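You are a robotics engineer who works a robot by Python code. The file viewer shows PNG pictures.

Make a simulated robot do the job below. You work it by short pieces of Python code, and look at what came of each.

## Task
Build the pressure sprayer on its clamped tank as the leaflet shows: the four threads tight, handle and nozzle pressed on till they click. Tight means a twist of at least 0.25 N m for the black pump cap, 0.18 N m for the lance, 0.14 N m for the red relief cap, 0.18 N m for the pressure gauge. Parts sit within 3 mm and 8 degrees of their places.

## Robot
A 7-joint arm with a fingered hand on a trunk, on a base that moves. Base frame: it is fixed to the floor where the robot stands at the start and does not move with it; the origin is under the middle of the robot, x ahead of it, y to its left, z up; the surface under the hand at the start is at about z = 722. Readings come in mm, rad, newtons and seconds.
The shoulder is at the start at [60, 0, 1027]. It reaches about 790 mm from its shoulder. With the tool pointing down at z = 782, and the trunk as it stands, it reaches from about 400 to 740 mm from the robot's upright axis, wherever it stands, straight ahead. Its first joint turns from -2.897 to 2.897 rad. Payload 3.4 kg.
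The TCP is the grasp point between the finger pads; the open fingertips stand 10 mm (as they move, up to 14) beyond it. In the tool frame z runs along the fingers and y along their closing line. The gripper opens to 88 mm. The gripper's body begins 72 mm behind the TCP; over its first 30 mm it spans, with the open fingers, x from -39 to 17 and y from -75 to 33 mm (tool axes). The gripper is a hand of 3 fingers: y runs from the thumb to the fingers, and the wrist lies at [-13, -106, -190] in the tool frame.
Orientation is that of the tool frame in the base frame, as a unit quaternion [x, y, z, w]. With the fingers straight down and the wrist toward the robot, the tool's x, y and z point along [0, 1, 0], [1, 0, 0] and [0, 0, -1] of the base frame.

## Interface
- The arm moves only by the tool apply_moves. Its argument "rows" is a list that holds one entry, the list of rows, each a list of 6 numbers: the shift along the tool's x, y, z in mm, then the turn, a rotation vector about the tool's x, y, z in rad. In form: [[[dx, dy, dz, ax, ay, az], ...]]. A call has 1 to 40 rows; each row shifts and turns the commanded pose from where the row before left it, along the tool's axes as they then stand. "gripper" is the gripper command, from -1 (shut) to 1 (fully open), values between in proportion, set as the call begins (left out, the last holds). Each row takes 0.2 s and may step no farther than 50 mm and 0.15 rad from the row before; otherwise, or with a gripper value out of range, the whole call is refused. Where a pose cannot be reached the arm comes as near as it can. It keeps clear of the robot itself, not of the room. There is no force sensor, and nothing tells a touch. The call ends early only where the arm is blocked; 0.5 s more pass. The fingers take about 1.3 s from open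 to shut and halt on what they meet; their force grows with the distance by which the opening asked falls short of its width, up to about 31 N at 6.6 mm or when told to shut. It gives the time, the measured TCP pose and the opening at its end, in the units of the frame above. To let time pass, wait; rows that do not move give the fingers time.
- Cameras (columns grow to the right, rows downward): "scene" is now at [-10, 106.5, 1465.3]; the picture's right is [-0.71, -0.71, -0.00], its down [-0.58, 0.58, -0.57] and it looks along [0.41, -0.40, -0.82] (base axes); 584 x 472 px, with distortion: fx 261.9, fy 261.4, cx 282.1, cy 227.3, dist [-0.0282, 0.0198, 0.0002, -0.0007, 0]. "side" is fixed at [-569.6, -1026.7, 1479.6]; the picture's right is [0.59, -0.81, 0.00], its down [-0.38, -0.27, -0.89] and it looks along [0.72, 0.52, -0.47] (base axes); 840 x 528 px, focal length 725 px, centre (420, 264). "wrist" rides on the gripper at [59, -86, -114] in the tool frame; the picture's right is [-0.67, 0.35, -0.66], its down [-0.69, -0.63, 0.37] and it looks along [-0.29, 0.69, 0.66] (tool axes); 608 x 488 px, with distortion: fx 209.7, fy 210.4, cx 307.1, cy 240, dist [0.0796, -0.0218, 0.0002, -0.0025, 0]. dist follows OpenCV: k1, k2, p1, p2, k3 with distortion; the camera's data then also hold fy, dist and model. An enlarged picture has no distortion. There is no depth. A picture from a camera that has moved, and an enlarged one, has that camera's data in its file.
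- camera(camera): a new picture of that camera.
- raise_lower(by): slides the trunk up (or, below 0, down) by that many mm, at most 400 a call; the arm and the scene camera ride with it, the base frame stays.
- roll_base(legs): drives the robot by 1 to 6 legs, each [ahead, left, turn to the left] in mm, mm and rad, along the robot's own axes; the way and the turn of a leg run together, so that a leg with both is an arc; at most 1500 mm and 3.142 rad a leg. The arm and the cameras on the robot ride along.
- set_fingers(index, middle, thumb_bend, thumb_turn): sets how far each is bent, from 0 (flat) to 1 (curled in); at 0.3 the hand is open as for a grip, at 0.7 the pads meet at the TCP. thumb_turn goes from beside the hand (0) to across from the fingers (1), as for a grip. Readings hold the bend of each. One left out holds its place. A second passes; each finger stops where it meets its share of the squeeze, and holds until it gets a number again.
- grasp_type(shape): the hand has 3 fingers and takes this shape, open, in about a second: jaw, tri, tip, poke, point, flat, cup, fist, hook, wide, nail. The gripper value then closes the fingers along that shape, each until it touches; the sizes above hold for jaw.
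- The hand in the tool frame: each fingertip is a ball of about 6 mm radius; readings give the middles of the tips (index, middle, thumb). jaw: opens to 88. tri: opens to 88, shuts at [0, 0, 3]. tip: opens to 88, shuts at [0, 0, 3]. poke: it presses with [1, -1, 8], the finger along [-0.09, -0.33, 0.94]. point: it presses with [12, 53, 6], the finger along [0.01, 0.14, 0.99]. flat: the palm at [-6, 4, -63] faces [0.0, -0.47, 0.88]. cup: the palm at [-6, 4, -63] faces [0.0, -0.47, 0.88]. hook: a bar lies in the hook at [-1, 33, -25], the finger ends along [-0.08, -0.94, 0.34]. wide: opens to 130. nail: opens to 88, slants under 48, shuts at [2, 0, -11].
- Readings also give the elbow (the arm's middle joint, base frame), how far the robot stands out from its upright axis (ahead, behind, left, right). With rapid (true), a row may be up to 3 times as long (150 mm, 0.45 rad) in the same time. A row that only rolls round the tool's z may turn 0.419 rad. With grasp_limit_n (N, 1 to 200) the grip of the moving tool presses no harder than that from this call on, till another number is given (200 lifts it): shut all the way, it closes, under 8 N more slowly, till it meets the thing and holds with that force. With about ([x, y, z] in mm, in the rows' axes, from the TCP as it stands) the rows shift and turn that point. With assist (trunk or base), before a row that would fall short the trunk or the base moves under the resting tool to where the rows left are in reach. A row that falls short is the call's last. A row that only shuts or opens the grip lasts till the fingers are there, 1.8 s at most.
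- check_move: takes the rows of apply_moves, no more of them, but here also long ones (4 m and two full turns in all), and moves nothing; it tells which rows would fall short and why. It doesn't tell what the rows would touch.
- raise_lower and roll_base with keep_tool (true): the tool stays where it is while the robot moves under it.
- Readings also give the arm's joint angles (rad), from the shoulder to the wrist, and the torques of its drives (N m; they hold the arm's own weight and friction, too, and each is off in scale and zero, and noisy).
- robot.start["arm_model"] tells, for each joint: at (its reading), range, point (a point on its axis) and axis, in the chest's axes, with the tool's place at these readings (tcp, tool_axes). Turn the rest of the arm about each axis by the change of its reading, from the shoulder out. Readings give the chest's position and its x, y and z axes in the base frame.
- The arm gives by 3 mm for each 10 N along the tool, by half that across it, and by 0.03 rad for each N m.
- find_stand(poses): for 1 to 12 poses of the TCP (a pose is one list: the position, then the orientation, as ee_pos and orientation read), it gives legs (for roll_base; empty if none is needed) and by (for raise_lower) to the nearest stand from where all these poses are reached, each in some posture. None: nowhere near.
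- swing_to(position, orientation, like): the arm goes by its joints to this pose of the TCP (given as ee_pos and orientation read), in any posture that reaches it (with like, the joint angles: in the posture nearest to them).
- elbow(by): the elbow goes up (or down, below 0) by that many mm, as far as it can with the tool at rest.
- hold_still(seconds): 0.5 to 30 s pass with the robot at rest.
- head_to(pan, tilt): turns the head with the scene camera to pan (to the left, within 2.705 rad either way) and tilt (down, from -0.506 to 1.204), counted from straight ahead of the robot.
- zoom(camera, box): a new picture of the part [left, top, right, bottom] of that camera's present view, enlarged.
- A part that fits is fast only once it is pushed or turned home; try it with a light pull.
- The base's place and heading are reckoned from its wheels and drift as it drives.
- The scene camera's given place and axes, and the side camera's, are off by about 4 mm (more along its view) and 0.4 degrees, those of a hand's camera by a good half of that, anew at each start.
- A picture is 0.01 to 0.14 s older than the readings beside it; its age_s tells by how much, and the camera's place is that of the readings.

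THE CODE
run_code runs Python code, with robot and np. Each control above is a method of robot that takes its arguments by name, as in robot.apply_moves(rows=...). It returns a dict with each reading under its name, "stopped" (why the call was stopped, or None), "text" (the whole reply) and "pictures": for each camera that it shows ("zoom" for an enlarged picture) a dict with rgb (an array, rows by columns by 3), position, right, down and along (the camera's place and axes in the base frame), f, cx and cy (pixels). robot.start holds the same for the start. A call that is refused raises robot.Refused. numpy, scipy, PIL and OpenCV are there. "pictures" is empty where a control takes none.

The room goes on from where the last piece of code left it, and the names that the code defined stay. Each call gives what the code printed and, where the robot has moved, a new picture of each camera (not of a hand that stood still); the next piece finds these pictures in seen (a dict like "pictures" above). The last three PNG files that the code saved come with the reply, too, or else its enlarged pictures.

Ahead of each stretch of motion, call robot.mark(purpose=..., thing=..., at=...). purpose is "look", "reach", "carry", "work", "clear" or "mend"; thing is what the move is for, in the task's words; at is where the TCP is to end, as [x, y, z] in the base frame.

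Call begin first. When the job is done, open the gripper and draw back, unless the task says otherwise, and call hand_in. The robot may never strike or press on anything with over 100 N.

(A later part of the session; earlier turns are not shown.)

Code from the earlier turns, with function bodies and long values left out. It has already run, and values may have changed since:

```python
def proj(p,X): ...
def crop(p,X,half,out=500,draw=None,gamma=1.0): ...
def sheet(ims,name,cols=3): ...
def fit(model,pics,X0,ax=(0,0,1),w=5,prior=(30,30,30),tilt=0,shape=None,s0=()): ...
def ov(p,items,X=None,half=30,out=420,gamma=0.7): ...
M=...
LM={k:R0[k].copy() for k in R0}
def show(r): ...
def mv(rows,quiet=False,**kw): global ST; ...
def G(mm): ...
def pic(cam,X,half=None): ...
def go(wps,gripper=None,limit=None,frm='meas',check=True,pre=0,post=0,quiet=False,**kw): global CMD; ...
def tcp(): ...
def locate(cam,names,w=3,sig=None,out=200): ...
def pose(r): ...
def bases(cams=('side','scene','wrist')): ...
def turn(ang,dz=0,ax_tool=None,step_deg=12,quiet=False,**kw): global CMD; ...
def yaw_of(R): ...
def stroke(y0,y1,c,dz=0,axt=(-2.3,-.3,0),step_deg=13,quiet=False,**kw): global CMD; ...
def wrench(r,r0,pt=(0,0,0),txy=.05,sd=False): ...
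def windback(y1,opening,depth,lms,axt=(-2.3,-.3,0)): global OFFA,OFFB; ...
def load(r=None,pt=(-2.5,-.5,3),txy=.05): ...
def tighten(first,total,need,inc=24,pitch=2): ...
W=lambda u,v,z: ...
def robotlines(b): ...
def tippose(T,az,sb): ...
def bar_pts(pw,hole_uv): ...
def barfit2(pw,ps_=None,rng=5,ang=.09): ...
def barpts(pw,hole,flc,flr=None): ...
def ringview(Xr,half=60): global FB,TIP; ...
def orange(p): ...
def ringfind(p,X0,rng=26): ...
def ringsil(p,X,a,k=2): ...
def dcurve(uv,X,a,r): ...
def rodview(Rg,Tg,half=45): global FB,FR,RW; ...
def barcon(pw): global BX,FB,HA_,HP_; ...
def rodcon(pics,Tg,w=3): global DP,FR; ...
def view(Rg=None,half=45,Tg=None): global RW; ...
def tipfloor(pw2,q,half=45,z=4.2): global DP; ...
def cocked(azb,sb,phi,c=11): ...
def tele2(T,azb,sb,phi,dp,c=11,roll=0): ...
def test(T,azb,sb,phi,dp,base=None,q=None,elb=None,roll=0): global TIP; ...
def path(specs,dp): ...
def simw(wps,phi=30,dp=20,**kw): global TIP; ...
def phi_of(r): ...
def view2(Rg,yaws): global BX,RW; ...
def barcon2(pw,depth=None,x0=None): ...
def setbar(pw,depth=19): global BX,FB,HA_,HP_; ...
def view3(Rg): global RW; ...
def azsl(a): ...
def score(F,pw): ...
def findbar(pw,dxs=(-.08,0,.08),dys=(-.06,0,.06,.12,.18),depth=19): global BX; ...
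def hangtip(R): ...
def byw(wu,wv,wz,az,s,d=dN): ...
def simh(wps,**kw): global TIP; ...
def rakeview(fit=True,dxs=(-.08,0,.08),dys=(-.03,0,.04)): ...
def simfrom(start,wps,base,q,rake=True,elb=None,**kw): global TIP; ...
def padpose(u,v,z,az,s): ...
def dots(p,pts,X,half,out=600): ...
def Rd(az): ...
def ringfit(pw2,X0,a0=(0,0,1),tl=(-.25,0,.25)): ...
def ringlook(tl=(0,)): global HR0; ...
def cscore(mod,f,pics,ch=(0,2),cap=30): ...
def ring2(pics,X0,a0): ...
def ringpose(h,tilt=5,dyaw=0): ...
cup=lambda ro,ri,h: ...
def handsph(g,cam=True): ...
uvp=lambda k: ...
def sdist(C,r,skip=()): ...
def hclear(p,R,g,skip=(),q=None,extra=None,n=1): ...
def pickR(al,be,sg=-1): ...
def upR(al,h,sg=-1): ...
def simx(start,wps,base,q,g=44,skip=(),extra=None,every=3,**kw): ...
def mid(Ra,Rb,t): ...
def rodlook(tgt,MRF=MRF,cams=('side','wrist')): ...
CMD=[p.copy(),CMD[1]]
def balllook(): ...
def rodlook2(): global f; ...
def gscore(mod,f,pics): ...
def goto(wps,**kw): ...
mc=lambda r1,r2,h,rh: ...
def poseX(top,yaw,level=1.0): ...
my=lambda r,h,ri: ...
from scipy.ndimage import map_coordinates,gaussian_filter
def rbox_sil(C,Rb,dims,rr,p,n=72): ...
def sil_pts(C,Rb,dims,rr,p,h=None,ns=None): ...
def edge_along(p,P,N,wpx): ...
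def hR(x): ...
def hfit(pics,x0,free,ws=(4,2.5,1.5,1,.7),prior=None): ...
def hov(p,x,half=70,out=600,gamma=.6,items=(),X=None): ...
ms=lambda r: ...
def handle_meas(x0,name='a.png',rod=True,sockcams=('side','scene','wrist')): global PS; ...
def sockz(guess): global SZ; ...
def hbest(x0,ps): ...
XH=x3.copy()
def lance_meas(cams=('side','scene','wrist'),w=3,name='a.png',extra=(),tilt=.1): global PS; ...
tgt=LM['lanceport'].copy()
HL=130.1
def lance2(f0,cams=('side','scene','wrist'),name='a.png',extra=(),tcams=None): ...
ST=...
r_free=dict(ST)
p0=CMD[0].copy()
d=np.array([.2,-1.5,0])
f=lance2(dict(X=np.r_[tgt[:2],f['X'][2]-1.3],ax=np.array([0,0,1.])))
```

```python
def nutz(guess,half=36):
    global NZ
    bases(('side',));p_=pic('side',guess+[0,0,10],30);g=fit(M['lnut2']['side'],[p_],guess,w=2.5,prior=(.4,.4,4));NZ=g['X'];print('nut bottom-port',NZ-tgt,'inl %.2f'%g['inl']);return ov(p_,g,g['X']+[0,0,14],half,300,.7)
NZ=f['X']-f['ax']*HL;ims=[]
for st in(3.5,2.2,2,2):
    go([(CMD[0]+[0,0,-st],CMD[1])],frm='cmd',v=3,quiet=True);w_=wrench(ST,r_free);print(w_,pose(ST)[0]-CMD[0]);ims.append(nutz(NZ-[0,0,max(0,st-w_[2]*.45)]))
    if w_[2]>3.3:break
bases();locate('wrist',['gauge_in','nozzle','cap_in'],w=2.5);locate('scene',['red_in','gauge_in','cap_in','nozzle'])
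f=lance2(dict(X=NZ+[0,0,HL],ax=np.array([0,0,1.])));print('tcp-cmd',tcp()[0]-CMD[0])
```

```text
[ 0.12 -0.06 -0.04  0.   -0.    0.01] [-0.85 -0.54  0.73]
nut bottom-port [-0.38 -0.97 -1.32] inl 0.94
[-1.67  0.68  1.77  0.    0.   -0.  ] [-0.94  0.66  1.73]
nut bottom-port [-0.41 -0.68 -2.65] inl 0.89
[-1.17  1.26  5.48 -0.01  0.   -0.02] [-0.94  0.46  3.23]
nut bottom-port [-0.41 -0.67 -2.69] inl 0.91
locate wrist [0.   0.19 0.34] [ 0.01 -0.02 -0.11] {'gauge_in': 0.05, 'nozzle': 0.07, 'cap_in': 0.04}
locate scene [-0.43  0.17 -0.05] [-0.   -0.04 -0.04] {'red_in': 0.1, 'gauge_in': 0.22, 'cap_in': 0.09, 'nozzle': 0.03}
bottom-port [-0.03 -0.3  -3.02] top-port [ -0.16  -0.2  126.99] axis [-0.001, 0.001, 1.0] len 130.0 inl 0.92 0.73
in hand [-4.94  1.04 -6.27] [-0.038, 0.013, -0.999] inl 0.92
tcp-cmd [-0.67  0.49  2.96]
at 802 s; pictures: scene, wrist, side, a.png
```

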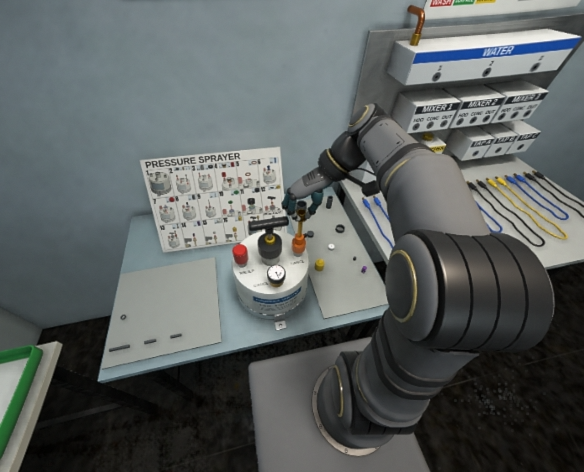

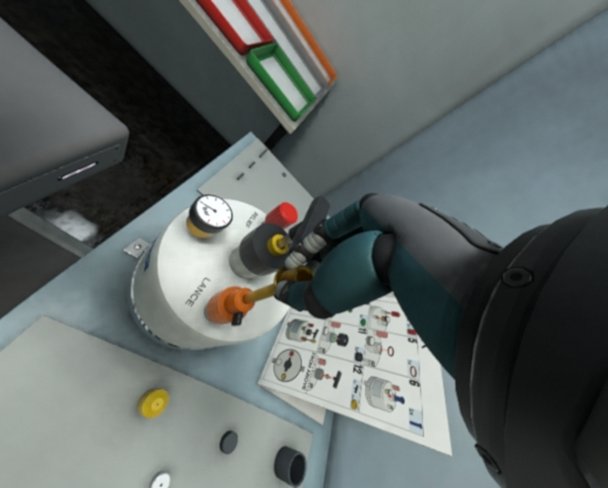

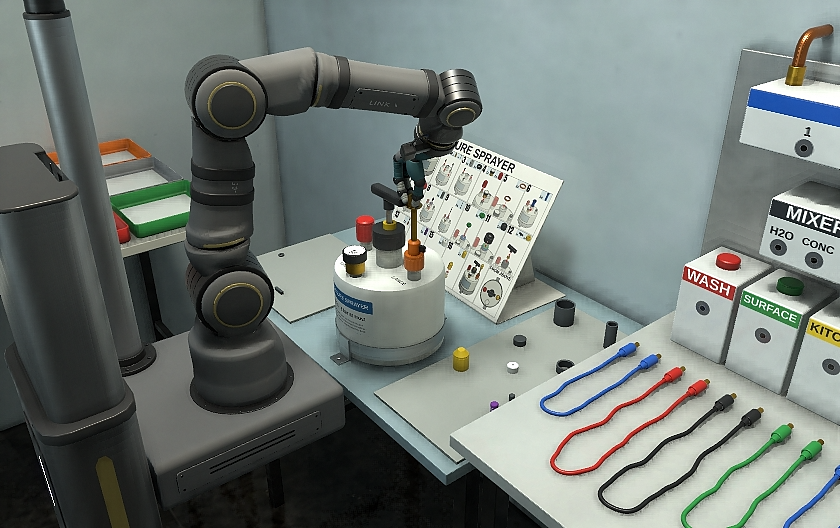

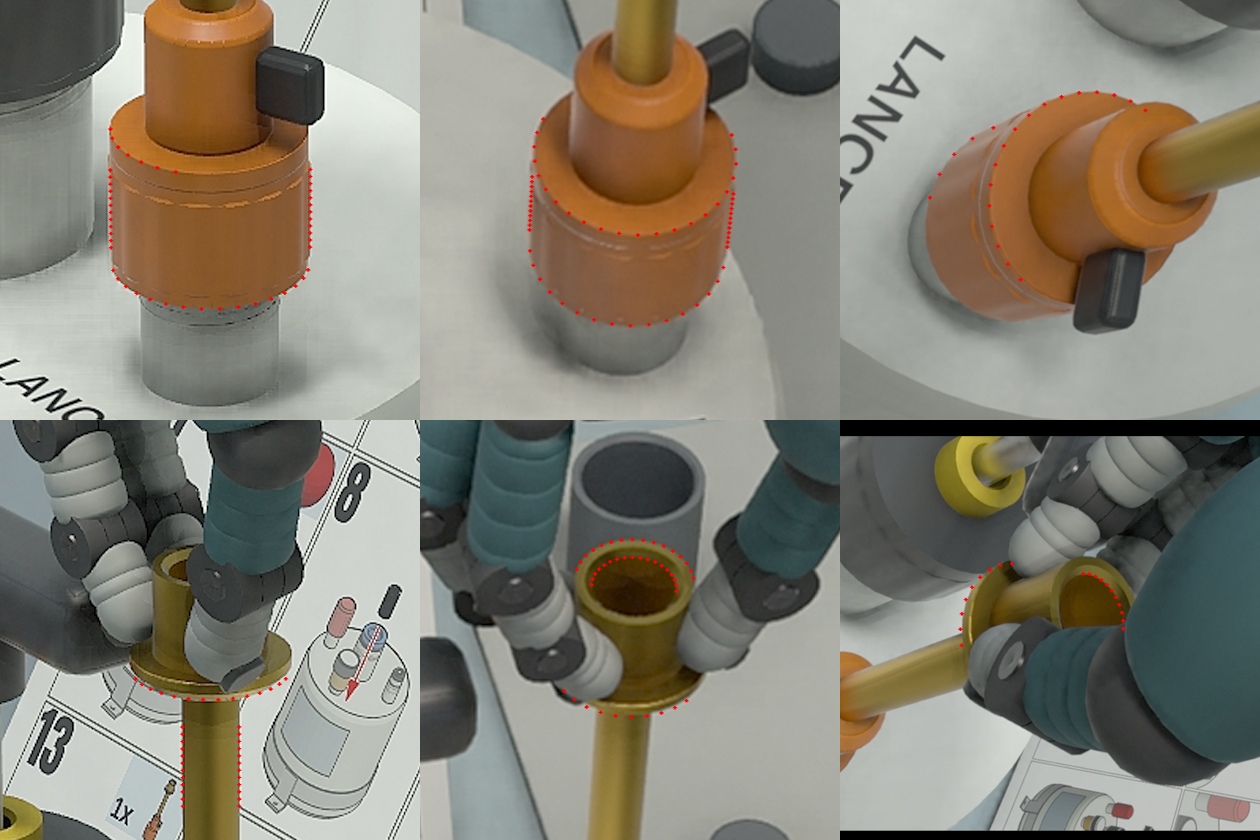

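```python
def lever(h0,zb,cams=('side','scene'),span=(-8,0,8)):
    """heading of the lever; zb = height of the nut's bottom"""
    c0=np.r_[tgt[:2],zb+37.5];ps=[pic(c,c0,30) for c in cams];best=None
    def X_(h):return np.r_[c0+[14.3*np.cos(h),14.3*np.sin(h),0],h,0,0,15,4.3,12.4,1.2]
    hs=np.radians(h0+np.arange(-25,25.1,1));sc=[]
    for h in hs:
        s=0;x=X_(h)
        for p_ in ps:
            g=np.array([[a,b,c] for a in np.linspace(-2.5,6.5,5) for b in(-1.5,1.5) for c in np.linspace(-5,5,5)]);uv=proj(p_,x[:3]+g@hR(x).T);im=p_['rgb'].astype(float)
            v=np.stack([map_coordinates(im[...,k],[uv[:,1],uv[:,0]],order=1,mode='nearest') for k in range(3)],-1);s+=np.mean(np.minimum(1,(np.abs(v[:,0]-v[:,2])+np.maximum(0,v[:,1]-75))/40))
        sc.append(s)
    sc=np.array(sc);ok=sc<=sc.min()+.015;h=hs[ok].mean();print('lever heading %.1f'%np.degrees(h),'span',np.degrees(hs[ok][[0,-1]]).round(0),'score %.2f'%sc.min())
    return np.degrees(h),[hov(p_,X_(h),half=26,out=300,X=c0,gamma=.8) for p_ in ps]
NZ0=NZ[2];h_,ims=lever(-87,NZ[2]-.3)
AXT=(-5.1,1.0,0);CZ=NZ[2]+HL-.3
robot.mark(purpose='work',thing='lance',at=CMD[0].tolist())
turn(193,-.8,AXT,step_deg=12);print(load())
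ims.append(nutz(NZ-[0,0,1]));print('sunk',NZ0-NZ[2])
bases();locate('wrist',['gauge_in','red_in','cap_in','nozzle'],w=2.5);p,R=tcp();print('tcp-cmd',p-CMD[0],'top in tool',R.T@(np.r_[tgt[:2],NZ[2]+HL]-p))
Xt=np.r_[tgt[:2],NZ[2]+HL];ims+=[crop(pic(c,Xt,50),Xt,55,300,gamma=.6) for c in('side','scene','wrist')];sheet(ims,'a.png',cols=6)
```

```text
lever heading -87.0 span [-88. -86.] score 0.46
t 807.0 pos [ 308.89 -386.07 1024.2 ] yaw -124.1 z-axis [-0.042, 0.005, -0.999] gap 13.0 stopped None 
  tips [[4.8, 9.3, 2.0], [-8.7, 13.8, 3.1], [-0.3, -12.1, 1.7]] q [1.723, -0.59, 1.655, 1.585, -0.056, 1.684, 1.749] 
  tq [0.39, 5.14, -2.07, -2.53, 0.3, 0.22, 0.07] chest z 987.4
[ 0.5  -0.97  5.62 -0.   -0.01  0.11]
nut bottom-port [-0.45 -0.41 -3.75] inl 0.96
sunk 1.065175744772091
locate wrist [0.05 0.13 0.22] [ 0.2  -0.02  0.07] {'gauge_in': 0.04, 'cap_in': 0.09, 'nozzle': 0.07}
tcp-cmd [-0.91 -0.13  2.21] top in tool [-5.9   0.4  -7.04]
at 807 s; pictures: scene, wrist, side, a.png
```

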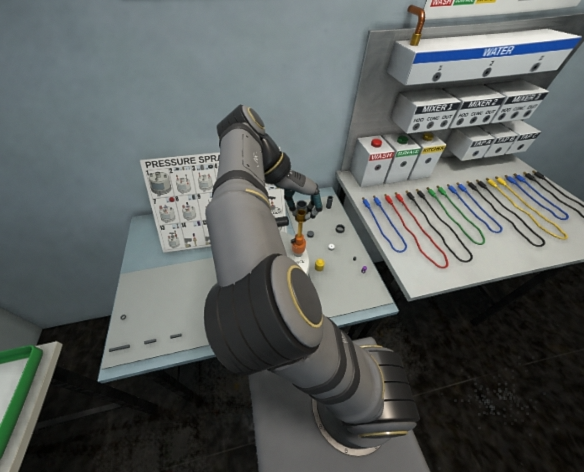

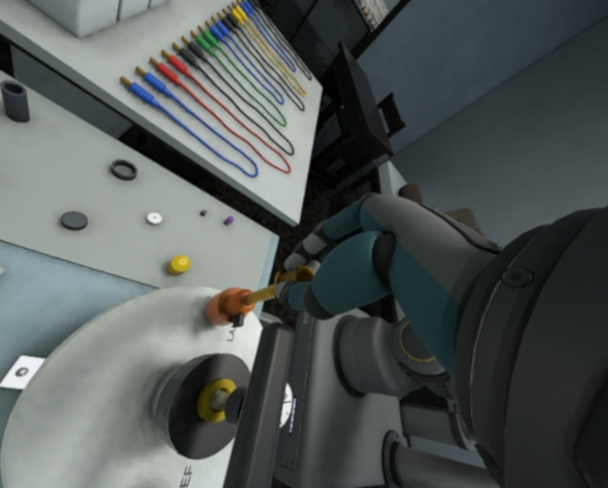

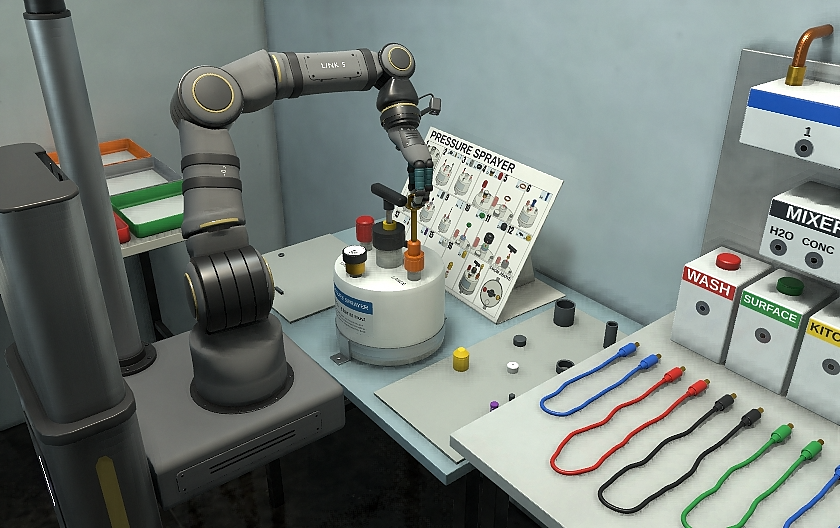

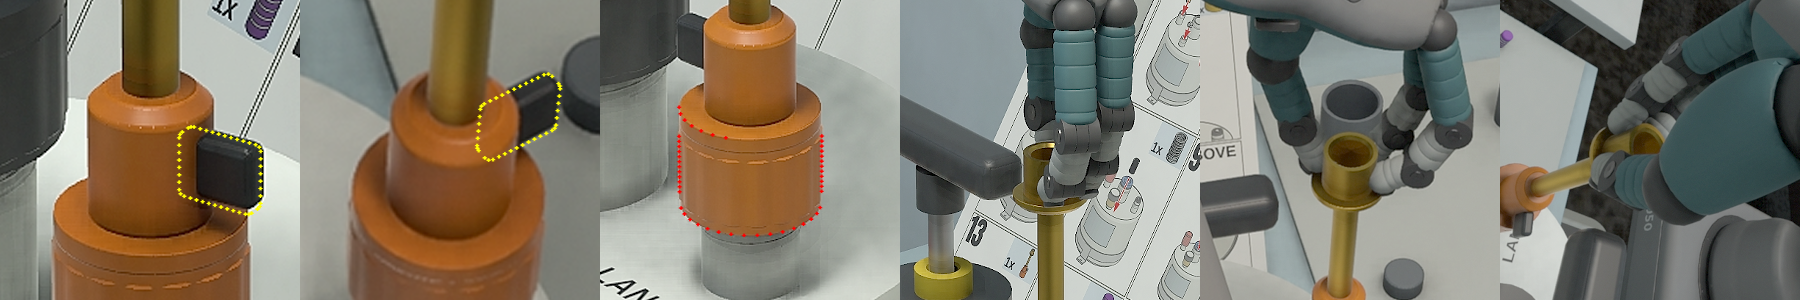

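```python
OFFA=OFFB=np.array([-.5,0,.3]);CZ=NZ[2]+HL-.3;total=193
AXT=windback(111,28,3.3,['gauge_in','cap_in','nozzle'],axt=(-1.8,.3,0))
Xt=np.r_[tgt[:2],CZ];ims=[crop(pic(c,Xt,50),Xt,50,400,gamma=.6) for c in('side','scene','wrist')]
mv([[0.]*6]*3,quiet=True,gripper=G(10.5));print(load(),ST['fingertips'])
turn(236,-1.6,AXT,step_deg=14,quiet=True);total+=236;print(load(),ST['fingertips'])
ims.append(nutz(NZ-[0,0,1.3]));print('sunk',NZ0-NZ[2],'expected',total/180)
bases();locate('wrist',['gauge_in','cap_in','nozzle'],w=2.5);p,R=tcp();print('tcp-cmd',p-CMD[0],'top in tool',R.T@(np.r_[tgt[:2],NZ[2]+HL-.3]-p))
sheet(ims,'a.png',cols=4)
```

```text
load before release [ 0.88 -0.82  5.46  0.01 -0.    0.15]
locate wrist [ 0.02 -0.2   0.74] [-0.05 -0.05  0.05] {'gauge_in': 0.13, 'cap_in': 0.27, 'nozzle': 0.05}
off [-0.07  0.37 -0.74] cap in tool [-1.27  0.11 -4.34]
[-2.03  0.66 -0.56  0.01 -0.01 -0.02] [[5.3, 11.1, 4.4], [-9.6, 12.1, 4.3], [0.0, -12.9, 2.0]]
[ 2.74 -2.66  1.91 -0.01 -0.01  0.08] [[4.6, 10.8, 2.8], [-9.1, 10.7, 3.3], [-0.5, -13.7, 2.1]]
nut bottom-port [-0.46 -0.41 -5.03] inl 0.87
sunk 2.3418426643711427 expected 2.3833333333333333
locate wrist [0.54 0.28 0.48] [ 0.17 -0.1   0.08] {'gauge_in': 0.06, 'cap_in': 0.11, 'nozzle': 0.06}
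tcp-cmd [-0.47 -0.47 -0.55] top in tool [-1.45 -0.77 -4.47]
at 818 s; pictures: scene, wrist, side, a.png
```

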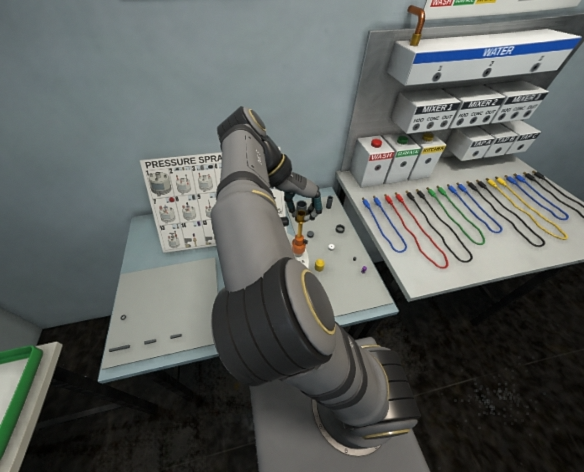

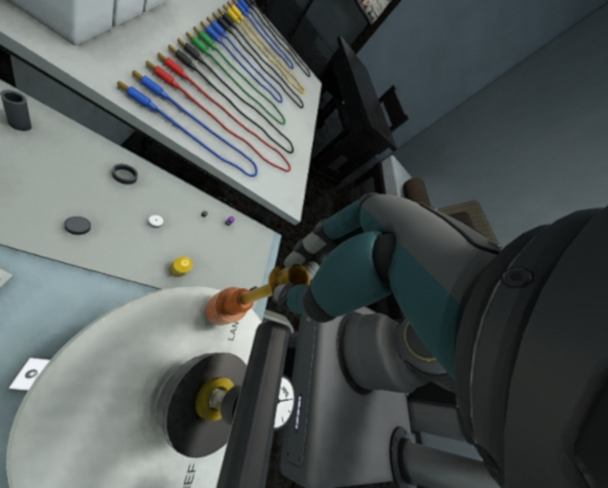

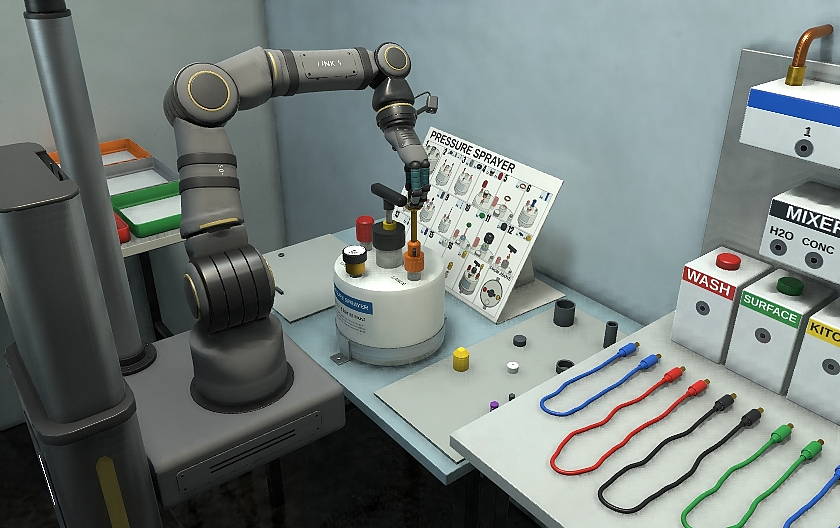

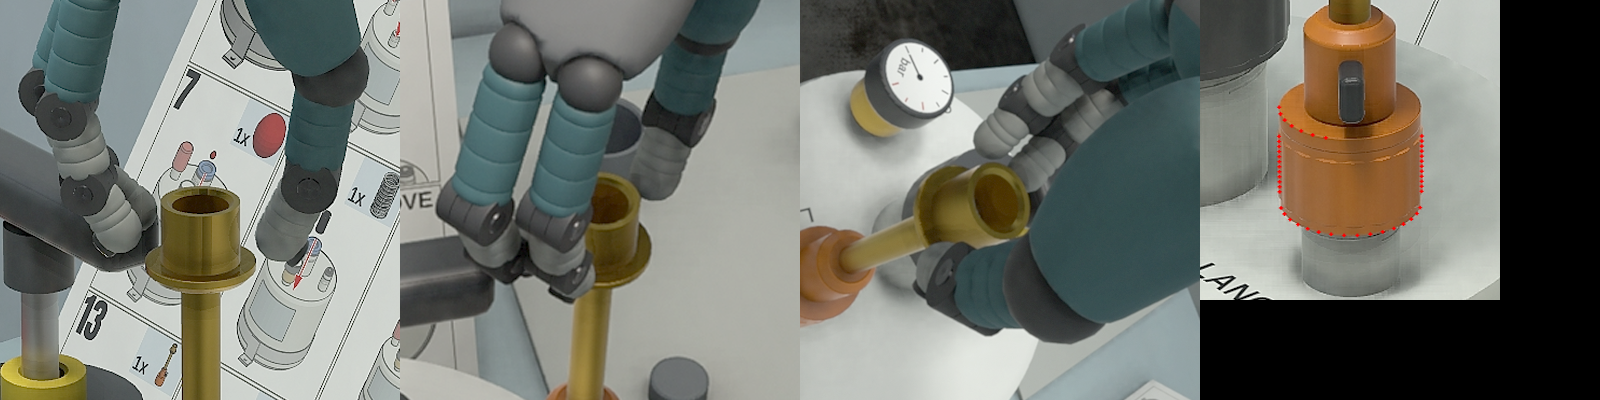

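```python
def barhead():
    p_=pic('side',XH[:3],58);y,i_=hfit([p_],XH,[3],ws=(3,1.5,.7),prior=[1,1,2,.15,.08,.08,1,1,1,1]);print('bar heading %.1f inl %.2f'%(np.degrees(y[3]),i_));return hov(p_,y,half=60,out=300)
ims=[barhead()]
for k in range(2):
    CZ=NZ[2]+HL-.3
    AXT=windback(112,27.5,2.4,['gauge_in','cap_in','nozzle'],axt=(-1.8,.3,0))
    mv([[0.]*6]*3,quiet=True,gripper=G(10.5))
    turn(238,-1.5,AXT,step_deg=14,quiet=True);total+=238;w_=load();print(w_,ST['fingertips'])
    ims.append(nutz(NZ-[0,0,1.3]));print('sunk',NZ0-NZ[2],'expected',total/180);ims.append(barhead())
    if w_[5]>.2:break
sheet(ims,'a.png',cols=5);print(ST['joint angles'])
```

```text
bar heading -106.6 inl 0.94
load before release [ 2.78 -2.52  2.15 -0.01 -0.01  0.08]
locate wrist [0.11 0.08 1.13] [-0.   -0.19 -0.03] {'gauge_in': 0.13, 'cap_in': 0.08, 'nozzle': 0.04}
off [-0.35  0.18 -0.91] cap in tool [-1.86  0.28 -3.09]
[ 2.51 -1.86  1.1  -0.01 -0.01  0.08] [[4.8, 10.1, 2.8], [-9.2, 12.1, 2.8], [-1.6, -13.9, 2.1]]
nut bottom-port [-0.4  -0.48 -6.34] inl 1.00
sunk 3.6533431666396154 expected 3.7055555555555557
bar heading -106.6 inl 0.76
load before release [ 2.52 -1.74  1.41 -0.01 -0.01  0.1 ]
locate wrist [-0.08  0.45  0.1 ] [ 0.08 -0.01 -0.01] {'gauge_in': 0.1, 'cap_in': 0.17, 'nozzle': 0.02}
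off [ 0.25  1.3  -0.56] cap in tool [-0.86 -0.52 -2.39]
[ 2.07  2.13 -0.63 -0.01 -0.01  0.11] [[5.3, 11.1, 2.3], [-9.2, 10.9, 2.8], [-1.1, -14.4, 2.2]]
nut bottom-port [-0.42 -0.49 -7.68] inl 0.79
sunk 4.985994437826548 expected 5.027777777777778
bar heading -105.5 inl 0.43
[0.675, 0.305, 1.216, 1.63, -0.702, 1.915, 2.435]
at 839 s; pictures: scene, wrist, side, a.png
```

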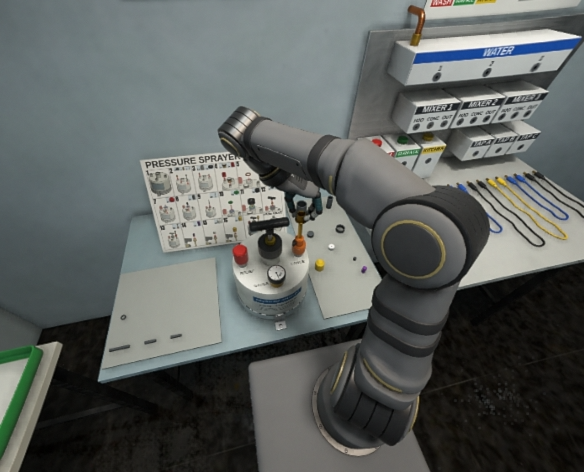

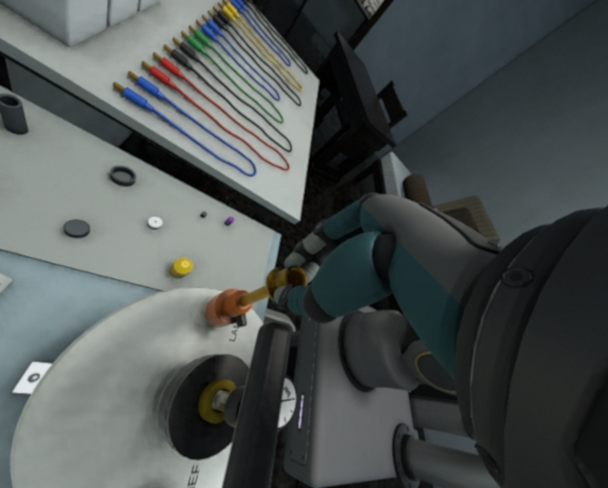

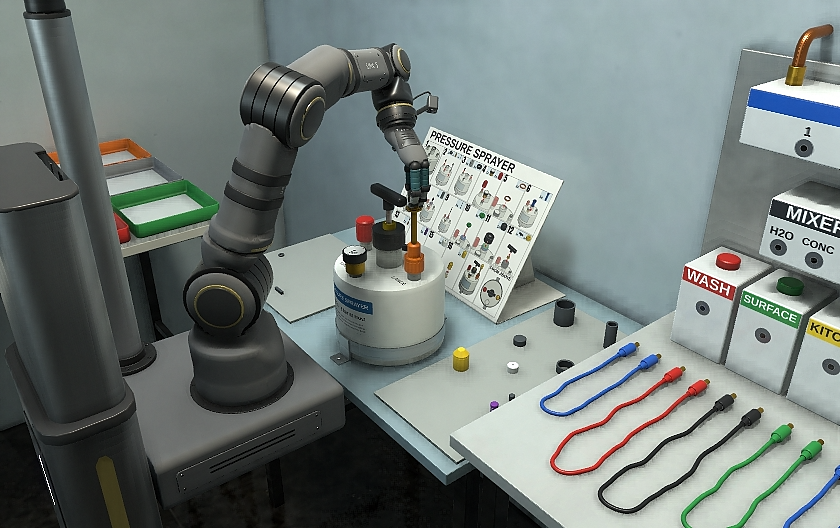

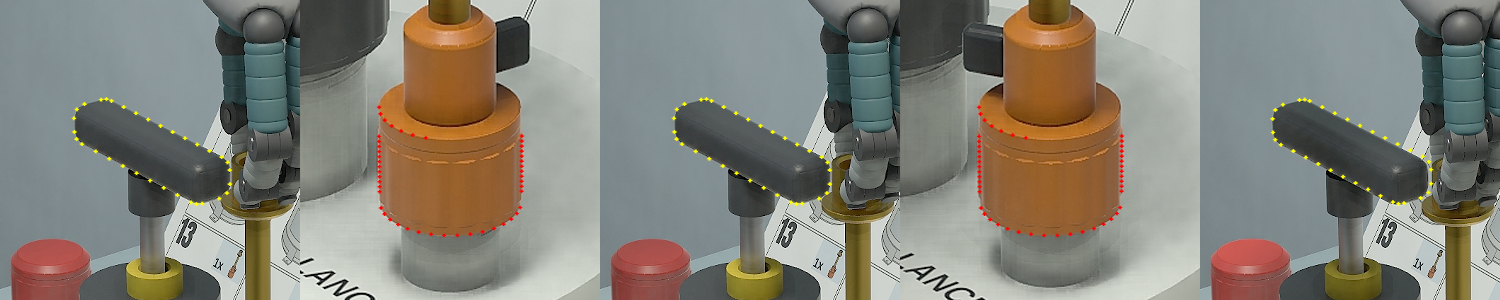

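```python
bases();locate('scene',['red_in','gauge_in','cap_in','nozzle']);locate('wrist',['cap_in','nozzle','disc','filter'],w=2.5)
ps=[pic(c,XH[:3],58) for c in('side','scene')]
y,i_=hfit(ps,XH,[0,1,2,3],ws=(3,1.5,.7),prior=[2,2,2,.15,.08,.08,1,1,1,1]);print(y[:3]-XH[:3],np.degrees(y[3]),i_,y[:2]-LM['neck'][:2])
p,R=tcp();print('tcp-cmd',p-CMD[0],'top in tool',R.T@(np.r_[tgt[:2],NZ[2]+HL-.3]-p))
h_,ims=lever(-87-897+1080,NZ[2]-.3,cams=('side','wrist'))
Xt=np.r_[tgt[:2],NZ[2]+HL]+W(0,15,0)
sheet([hov(p_,y,half=62,out=500) for p_ in ps]+[crop(pic('scene',Xt,30),Xt,32,500,gamma=.6)]+ims,'a.png')
```

```text
locate scene [-0.51 -0.08  0.11] [ 0.03 -0.05  0.02] {'red_in': 0.12, 'gauge_in': 0.07, 'cap_in': 0.11, 'nozzle': 0.05}
locate wrist [ 0.38 -0.3   0.58] [ 0.   -0.07  0.02] {'cap_in': 0.13, 'nozzle': 0.07, 'disc': 0.15, 'filter': 0.15}
[-1.12 -0.03 -0.06] -106.61879183679125 0.8765432098765432 [-0.06 -0.92]
tcp-cmd [-0.24  0.34 -0.35] top in tool [-1.02 -1.58 -2.36]
lever heading 103.5 span [102. 105.] score 0.28
at 839 s; pictures: a.png
```

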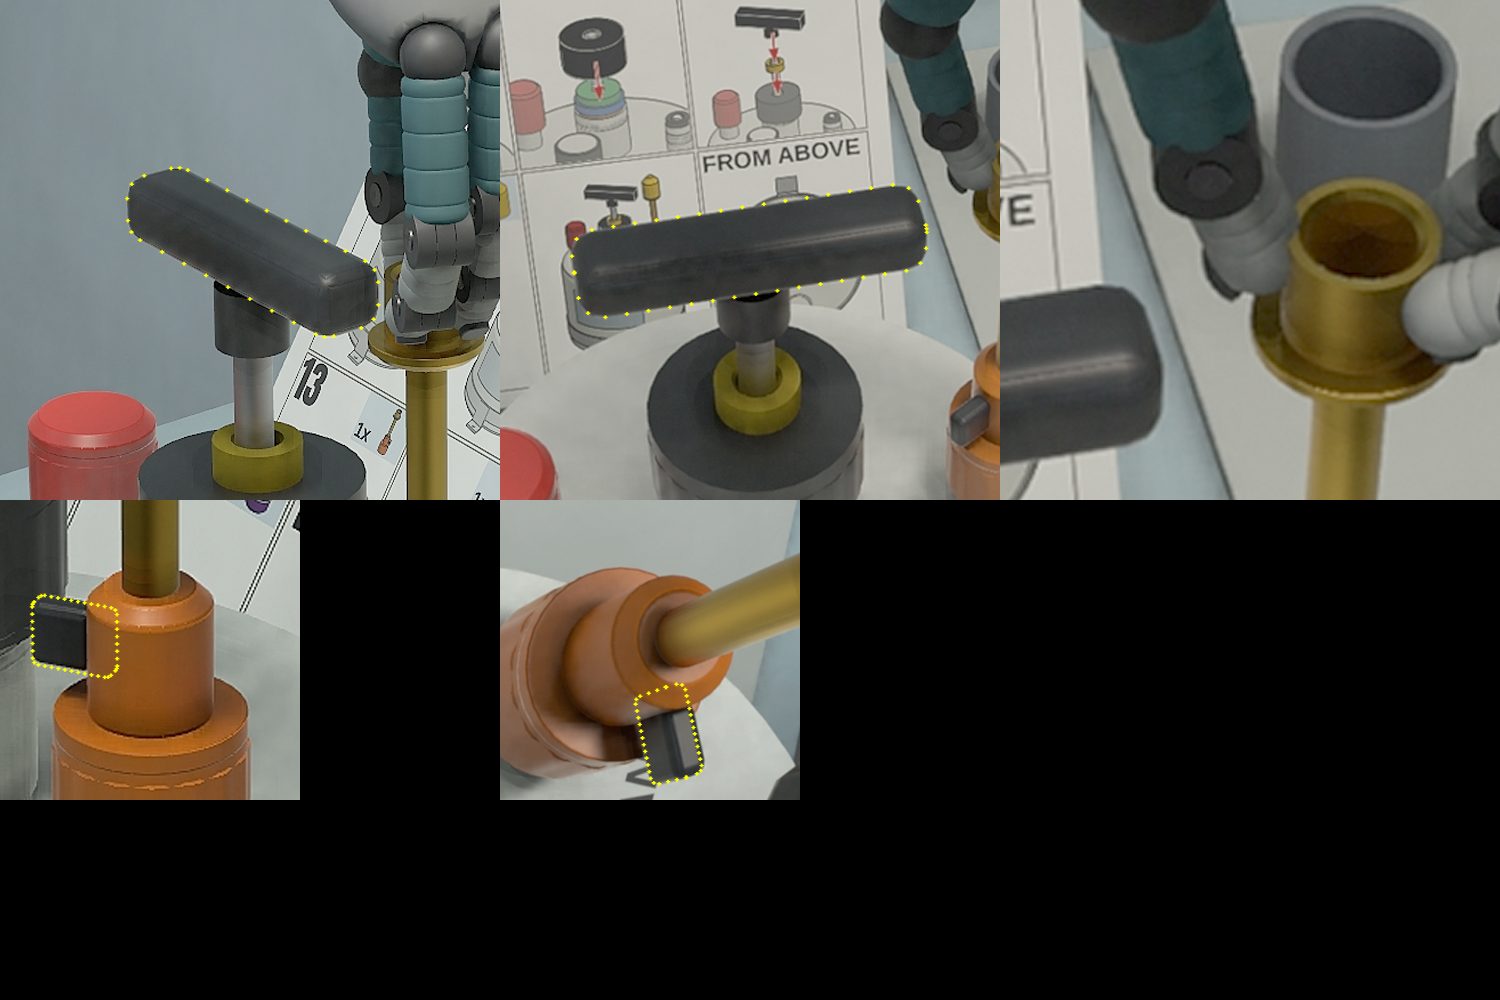

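```python
CZ=NZ[2]+HL-.3;OFFA=OFFB=np.array([0.,.8,-.5])
AXT=windback(112,27,2.6,['gauge_in','cap_in','nozzle'],axt=(-1.8,.3,0))
mv([[0.]*6]*3,quiet=True,gripper=G(7.5));print(load(),ST['fingertips'])
dn=tighten(182,238,.33,inc=14,pitch=2.2)
ims=[nutz(NZ-[0,0,1.1])];print('sunk',NZ0-NZ[2]);bases();locate('scene',['red_in','gauge_in','cap_in','nozzle'])
h_,im2=lever(-105,NZ[2]-.3);sheet(ims+im2+[barhead()],'a.png',cols=4);show(ST)
```

```text
load before release [ 2.11  2.33 -0.17 -0.01 -0.01  0.12]
locate wrist [ 0.23 -0.13  1.05] [-0.03 -0.18  0.09] {'gauge_in': 0.15, 'cap_in': 0.32, 'nozzle': 0.05}
off [-0.02 -0.08 -0.19] cap in tool [-2.15  1.11 -2.28]
[-2.8  -1.09 -1.24  0.02 -0.01 -0.  ] [[4.9, 11.4, 2.5], [-10.3, 11.4, 2.6], [3.2, -9.2, 1.3]]
182 load [ 5.54  1.02 -0.84 -0.   -0.01  0.1 ] tips [[6.4, 9.3, 1.9], [-9.9, 12.1, 3.3], [2.1, -9.0, 0.4]] q7 -0.04
196 load [ 8.29 -1.69 -2.87 -0.   -0.01  0.11] tips [[3.9, 10.1, 1.5], [-10.3, 13.3, 1.8], [0.8, -9.8, 1.6]] q7 -0.12
210 load [10.24  0.04 -2.29 -0.01 -0.01  0.15] tips [[6.0, 6.3, 0.8], [-9.8, 14.4, 2.7], [-1.5, -9.1, 1.3]] q7 -0.12
224 load [13.5  -6.44 -1.59 -0.   -0.    0.13] tips [[4.5, 5.1, 1.1], [-9.1, 15.3, 3.0], [4.0, -7.4, 1.1]] q7 -0.31
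238 load [13.65 -8.48 -2.94  0.01 -0.01  0.15] tips [[5.4, 4.4, 0.9], [-8.2, 14.9, 2.9], [0.3, -8.8, 2.9]] q7 -0.3
nut bottom-port [-0.43 -0.46 -8.83] inl 0.91
sunk 6.142431638159678
locate scene [-0.13  0.45  0.07] [-0.02 -0.02 -0.03] {'red_in': 0.08, 'gauge_in': 0.23, 'cap_in': 0.08, 'nozzle': 0.03}
lever heading -108.0 span [-109. -107.] score 0.30
bar heading -105.1 inl 0.40
t 854.6 pos [ 309.29 -385.48 1022.9 ] yaw -125.8 z-axis [0.003, -0.005, -1.0] gap 10.8 stopped None 
  tips [[5.4, 4.4, 0.9], [-8.2, 14.9, 2.9], [0.3, -8.8, 2.9]] q [0.637, 0.325, 1.19, 1.613, -0.717, 1.92, 2.442] 
  tq [-1.85, -6.42, 3.63, -2.15, 2.03, 3.06, -0.3] chest z 986.9
at 855 s; pictures: scene, wrist, side, a.png
```

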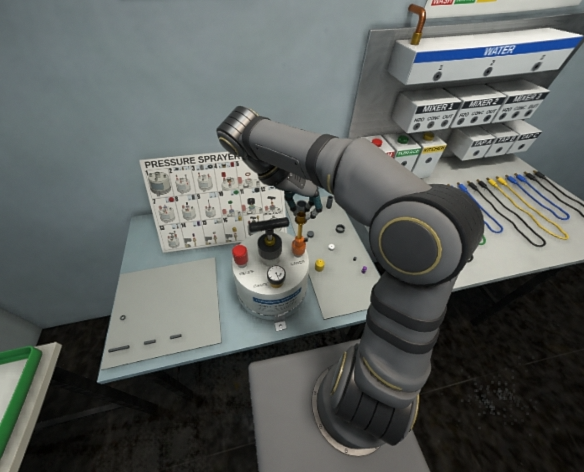

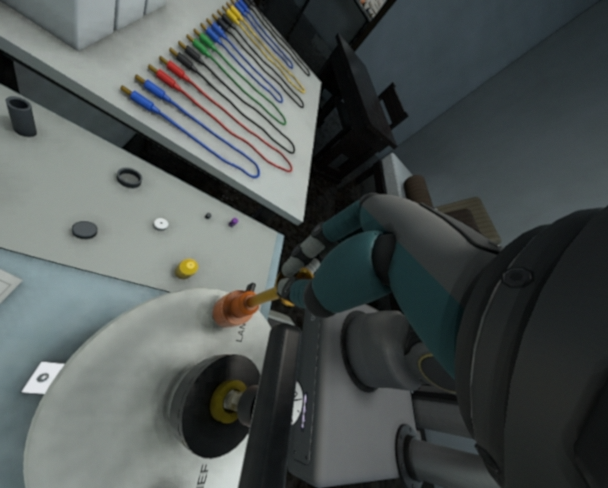

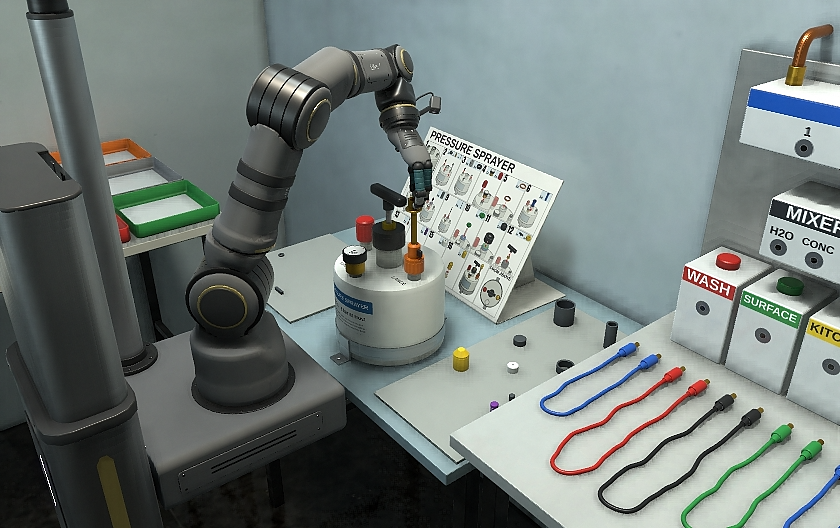

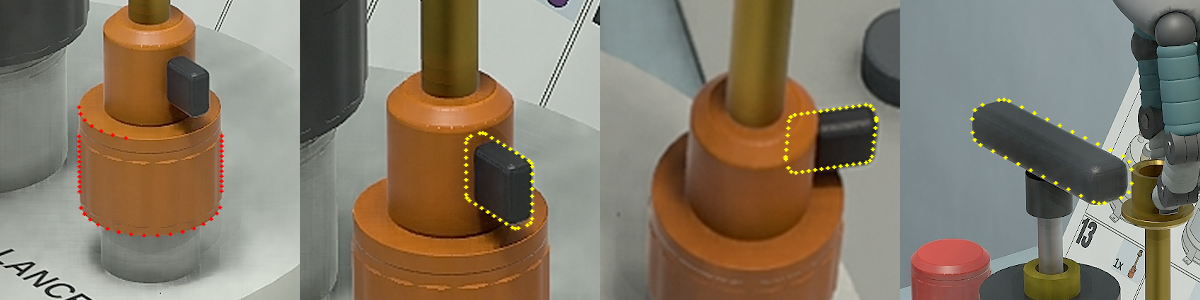

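```python
r_=robot.camera(camera='wrist');print([k for k in r_.keys()])
bases();locate('wrist',['cap_in','nozzle','disc','filter'],w=2.5);p,R=tcp();e=R.T@(np.r_[tgt[:2],NZ[2]+HL-.3]-p);print('top in tool',e,'tcp-cmd',p-CMD[0])
pt=(e[0],e[1],2.5)
RS=[dict(ST)]
for k in range(4):
    ST=robot.hold_still(seconds=.5);RS.append(dict(ST))
for r_ in RS:print(r_['time'],r_['joint torques'],load(r_,pt),r_['fingertips'])
def avg(RS):return {'joint angles':np.mean([r['joint angles'] for r in RS],0),'joint torques':np.mean([r['joint torques'] for r in RS],0)}
loaded=avg(RS);print(load(loaded,pt));wrench(loaded,loaded,pt,sd=True)
Xt=np.r_[tgt[:2],NZ[2]+HL];sheet([crop(pic(c,Xt,30),Xt,35,500,gamma=.6) for c in('side','scene','wrist')],'a.png')
```

```text
['stopped', 'text', 'taken', 'pictures']
locate wrist [-0.93 -0.14 -0.32] [-0.06  0.05 -0.02] {'cap_in': 0.09, 'nozzle': 0.1, 'disc': 0.13, 'filter': 0.17}
top in tool [-7.17  1.29 -3.41] tcp-cmd [ 4.17 -2.89 -0.97]
854.6 [-1.85, -6.42, 3.63, -2.15, 2.03, 3.06, -0.3] [13.61 -8.48 -2.95  0.01 -0.01  0.13] [[5.4, 4.4, 0.9], [-8.2, 14.9, 2.9], [0.3, -8.8, 2.9]]
855.1 [-1.71, -6.87, 3.66, -1.83, 2.14, 2.99, -0.37] [13.91 -8.62 -2.16  0.   -0.    0.06] [[5.4, 4.4, 0.9], [-8.2, 14.9, 2.9], [0.3, -8.8, 2.9]]
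855.6 [-1.73, -6.87, 3.66, -1.85, 2.16, 3.0, -0.37] [13.94 -8.7  -2.21 -0.   -0.    0.06] [[5.4, 4.4, 0.9], [-8.2, 14.9, 2.9], [0.3, -8.8, 2.9]]
856.1 [-1.7, -6.86, 3.66, -1.88, 2.14, 2.97, -0.35] [13.76 -8.65 -2.19  0.   -0.    0.08] [[5.4, 4.4, 0.9], [-8.2, 14.9, 2.9], [0.3, -8.8, 2.9]]
856.6 [-1.71, -6.18, 3.44, -1.98, 2.1, 2.89, -0.38] [13.48 -8.27 -1.62 -0.01 -0.01  0.04] [[4.5, 4.3, 2.5], [-9.1, 14.8, 3.3], [0.3, -8.8, 2.9]]
[13.74 -8.54 -2.23 -0.   -0.01  0.07]
sd [0.45 0.46 0.72 0.05 0.05 0.06]
at 857 s; pictures: scene, wrist, side, a.png
```

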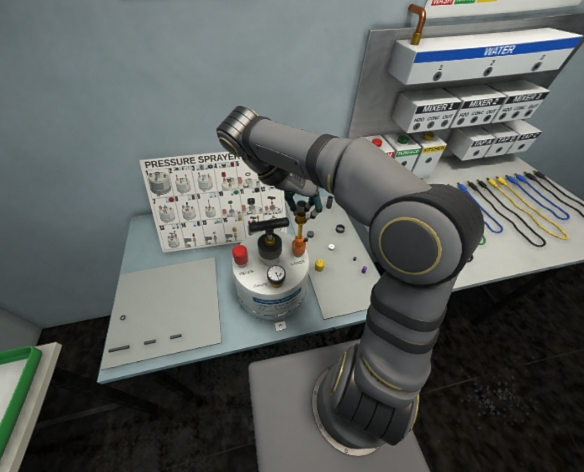

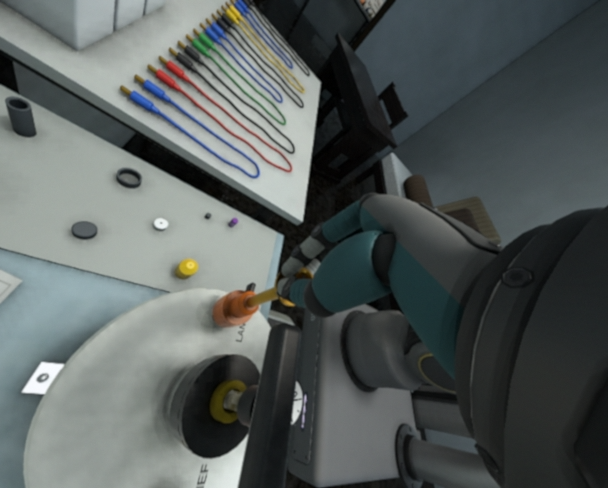

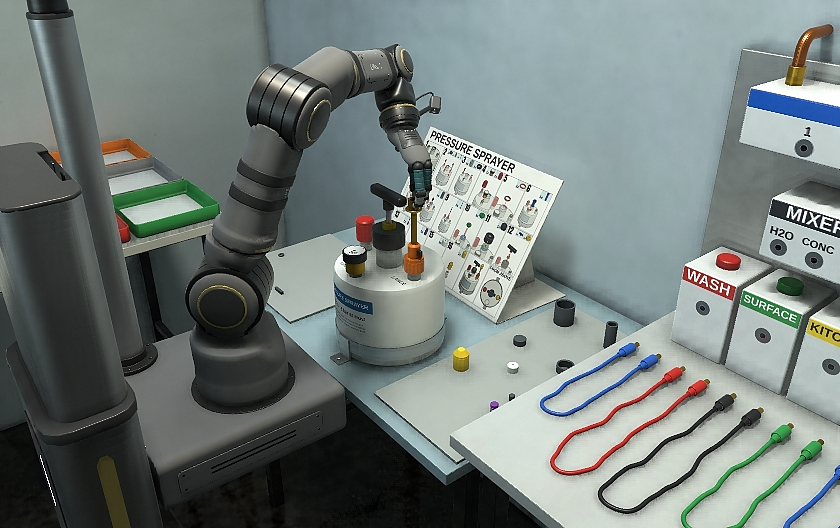

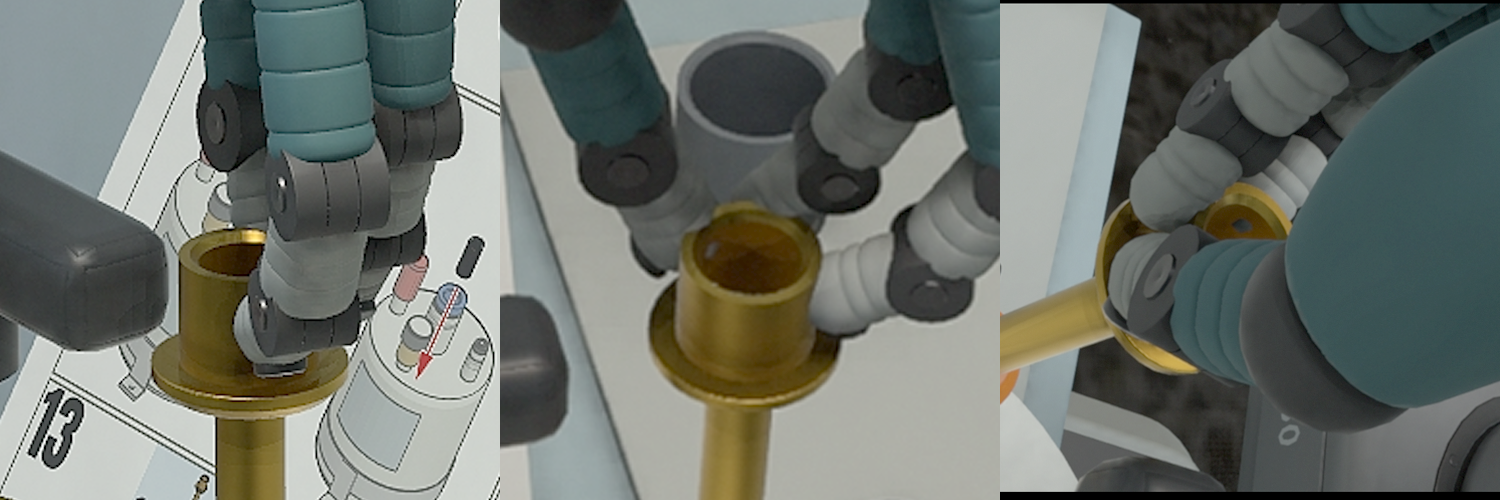

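```python
robot.mark(purpose='work',thing='lance',at=np.r_[tgt[:2],NZ[2]+HL-4].tolist())
mv([[0.]*6],quiet=True,gripper=G(27));print('differential',wrench(loaded,ST,pt),'free reading',load(ST,pt))
CZ=NZ[2]+HL-.3;OFFA=OFFB=np.array([0.,.2,-.4])
stroke(yaw_of(CMD[1]),-58,np.r_[tgt[:2],CZ-4.0],axt=(-.8,-.2,0),step_deg=18,quiet=True)
bases();locate('wrist',['cap_in','nozzle','disc','gauge_in','red_in'],w=2.5);locate('scene',['red_in','gauge_in','cap_in','nozzle'])
M['cup']={'wrist':[('c',7.2,-1.5,(120,260)),('c',10,0,(150,260)),('c',13.7,-19,(-100,-10))]}
Xt=np.r_[tgt[:2],CZ];pw=pic('wrist',Xt,25);fc=fit(M['cup'],[pw],Xt,w=2,prior=(2,2,.3));p,R=tcp();print('cup',fc['X']-Xt,fc['inl'],'in tool',R.T@(Xt-p),R.T@(fc['X']-p),'tcp-cmd',p-CMD[0]);print(load(ST,(-1,0,3)),ST['fingertips'])
h_,im2=lever(-108,NZ[2]-.3)
sheet([ov(pw,fc,Xt,30,400,.6)]+[crop(pic(c,Xt,30),Xt,40,400,gamma=.6) for c in('side','scene')],'a.png')
```

```text
differential [13.78 -8.46 -1.82  0.   -0.    0.05] free reading [-0.07 -0.12 -0.46 -0.   -0.    0.02]
locate wrist [0.74 0.57 0.71] [-0.03 -0.01  0.03] {'cap_in': 0.11, 'nozzle': 4.31, 'disc': 0.15, 'gauge_in': 0.1}
locate scene [0.84 1.39 1.49] [-0.11  0.09  0.03] {'red_in': 0.1, 'gauge_in': 0.21, 'cap_in': 0.07, 'nozzle': 0.14}
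cup [-0.29 -0.43 -0.04] 0.6470588235294118 in tool [-0.13 -0.92 -3.44] [-0.6  -0.71 -3.4 ] tcp-cmd [-0.18 -0.76  0.16]
[ 0.08 -0.42 -0.16 -0.    0.01 -0.05] [[5.2, 20.8, 2.6], [-9.0, 20.4, 4.1], [-0.3, -20.0, 2.5]]
lever heading -107.5 span [-108. -107.] score 0.14
at 860 s; pictures: scene, wrist, side, a.png
```

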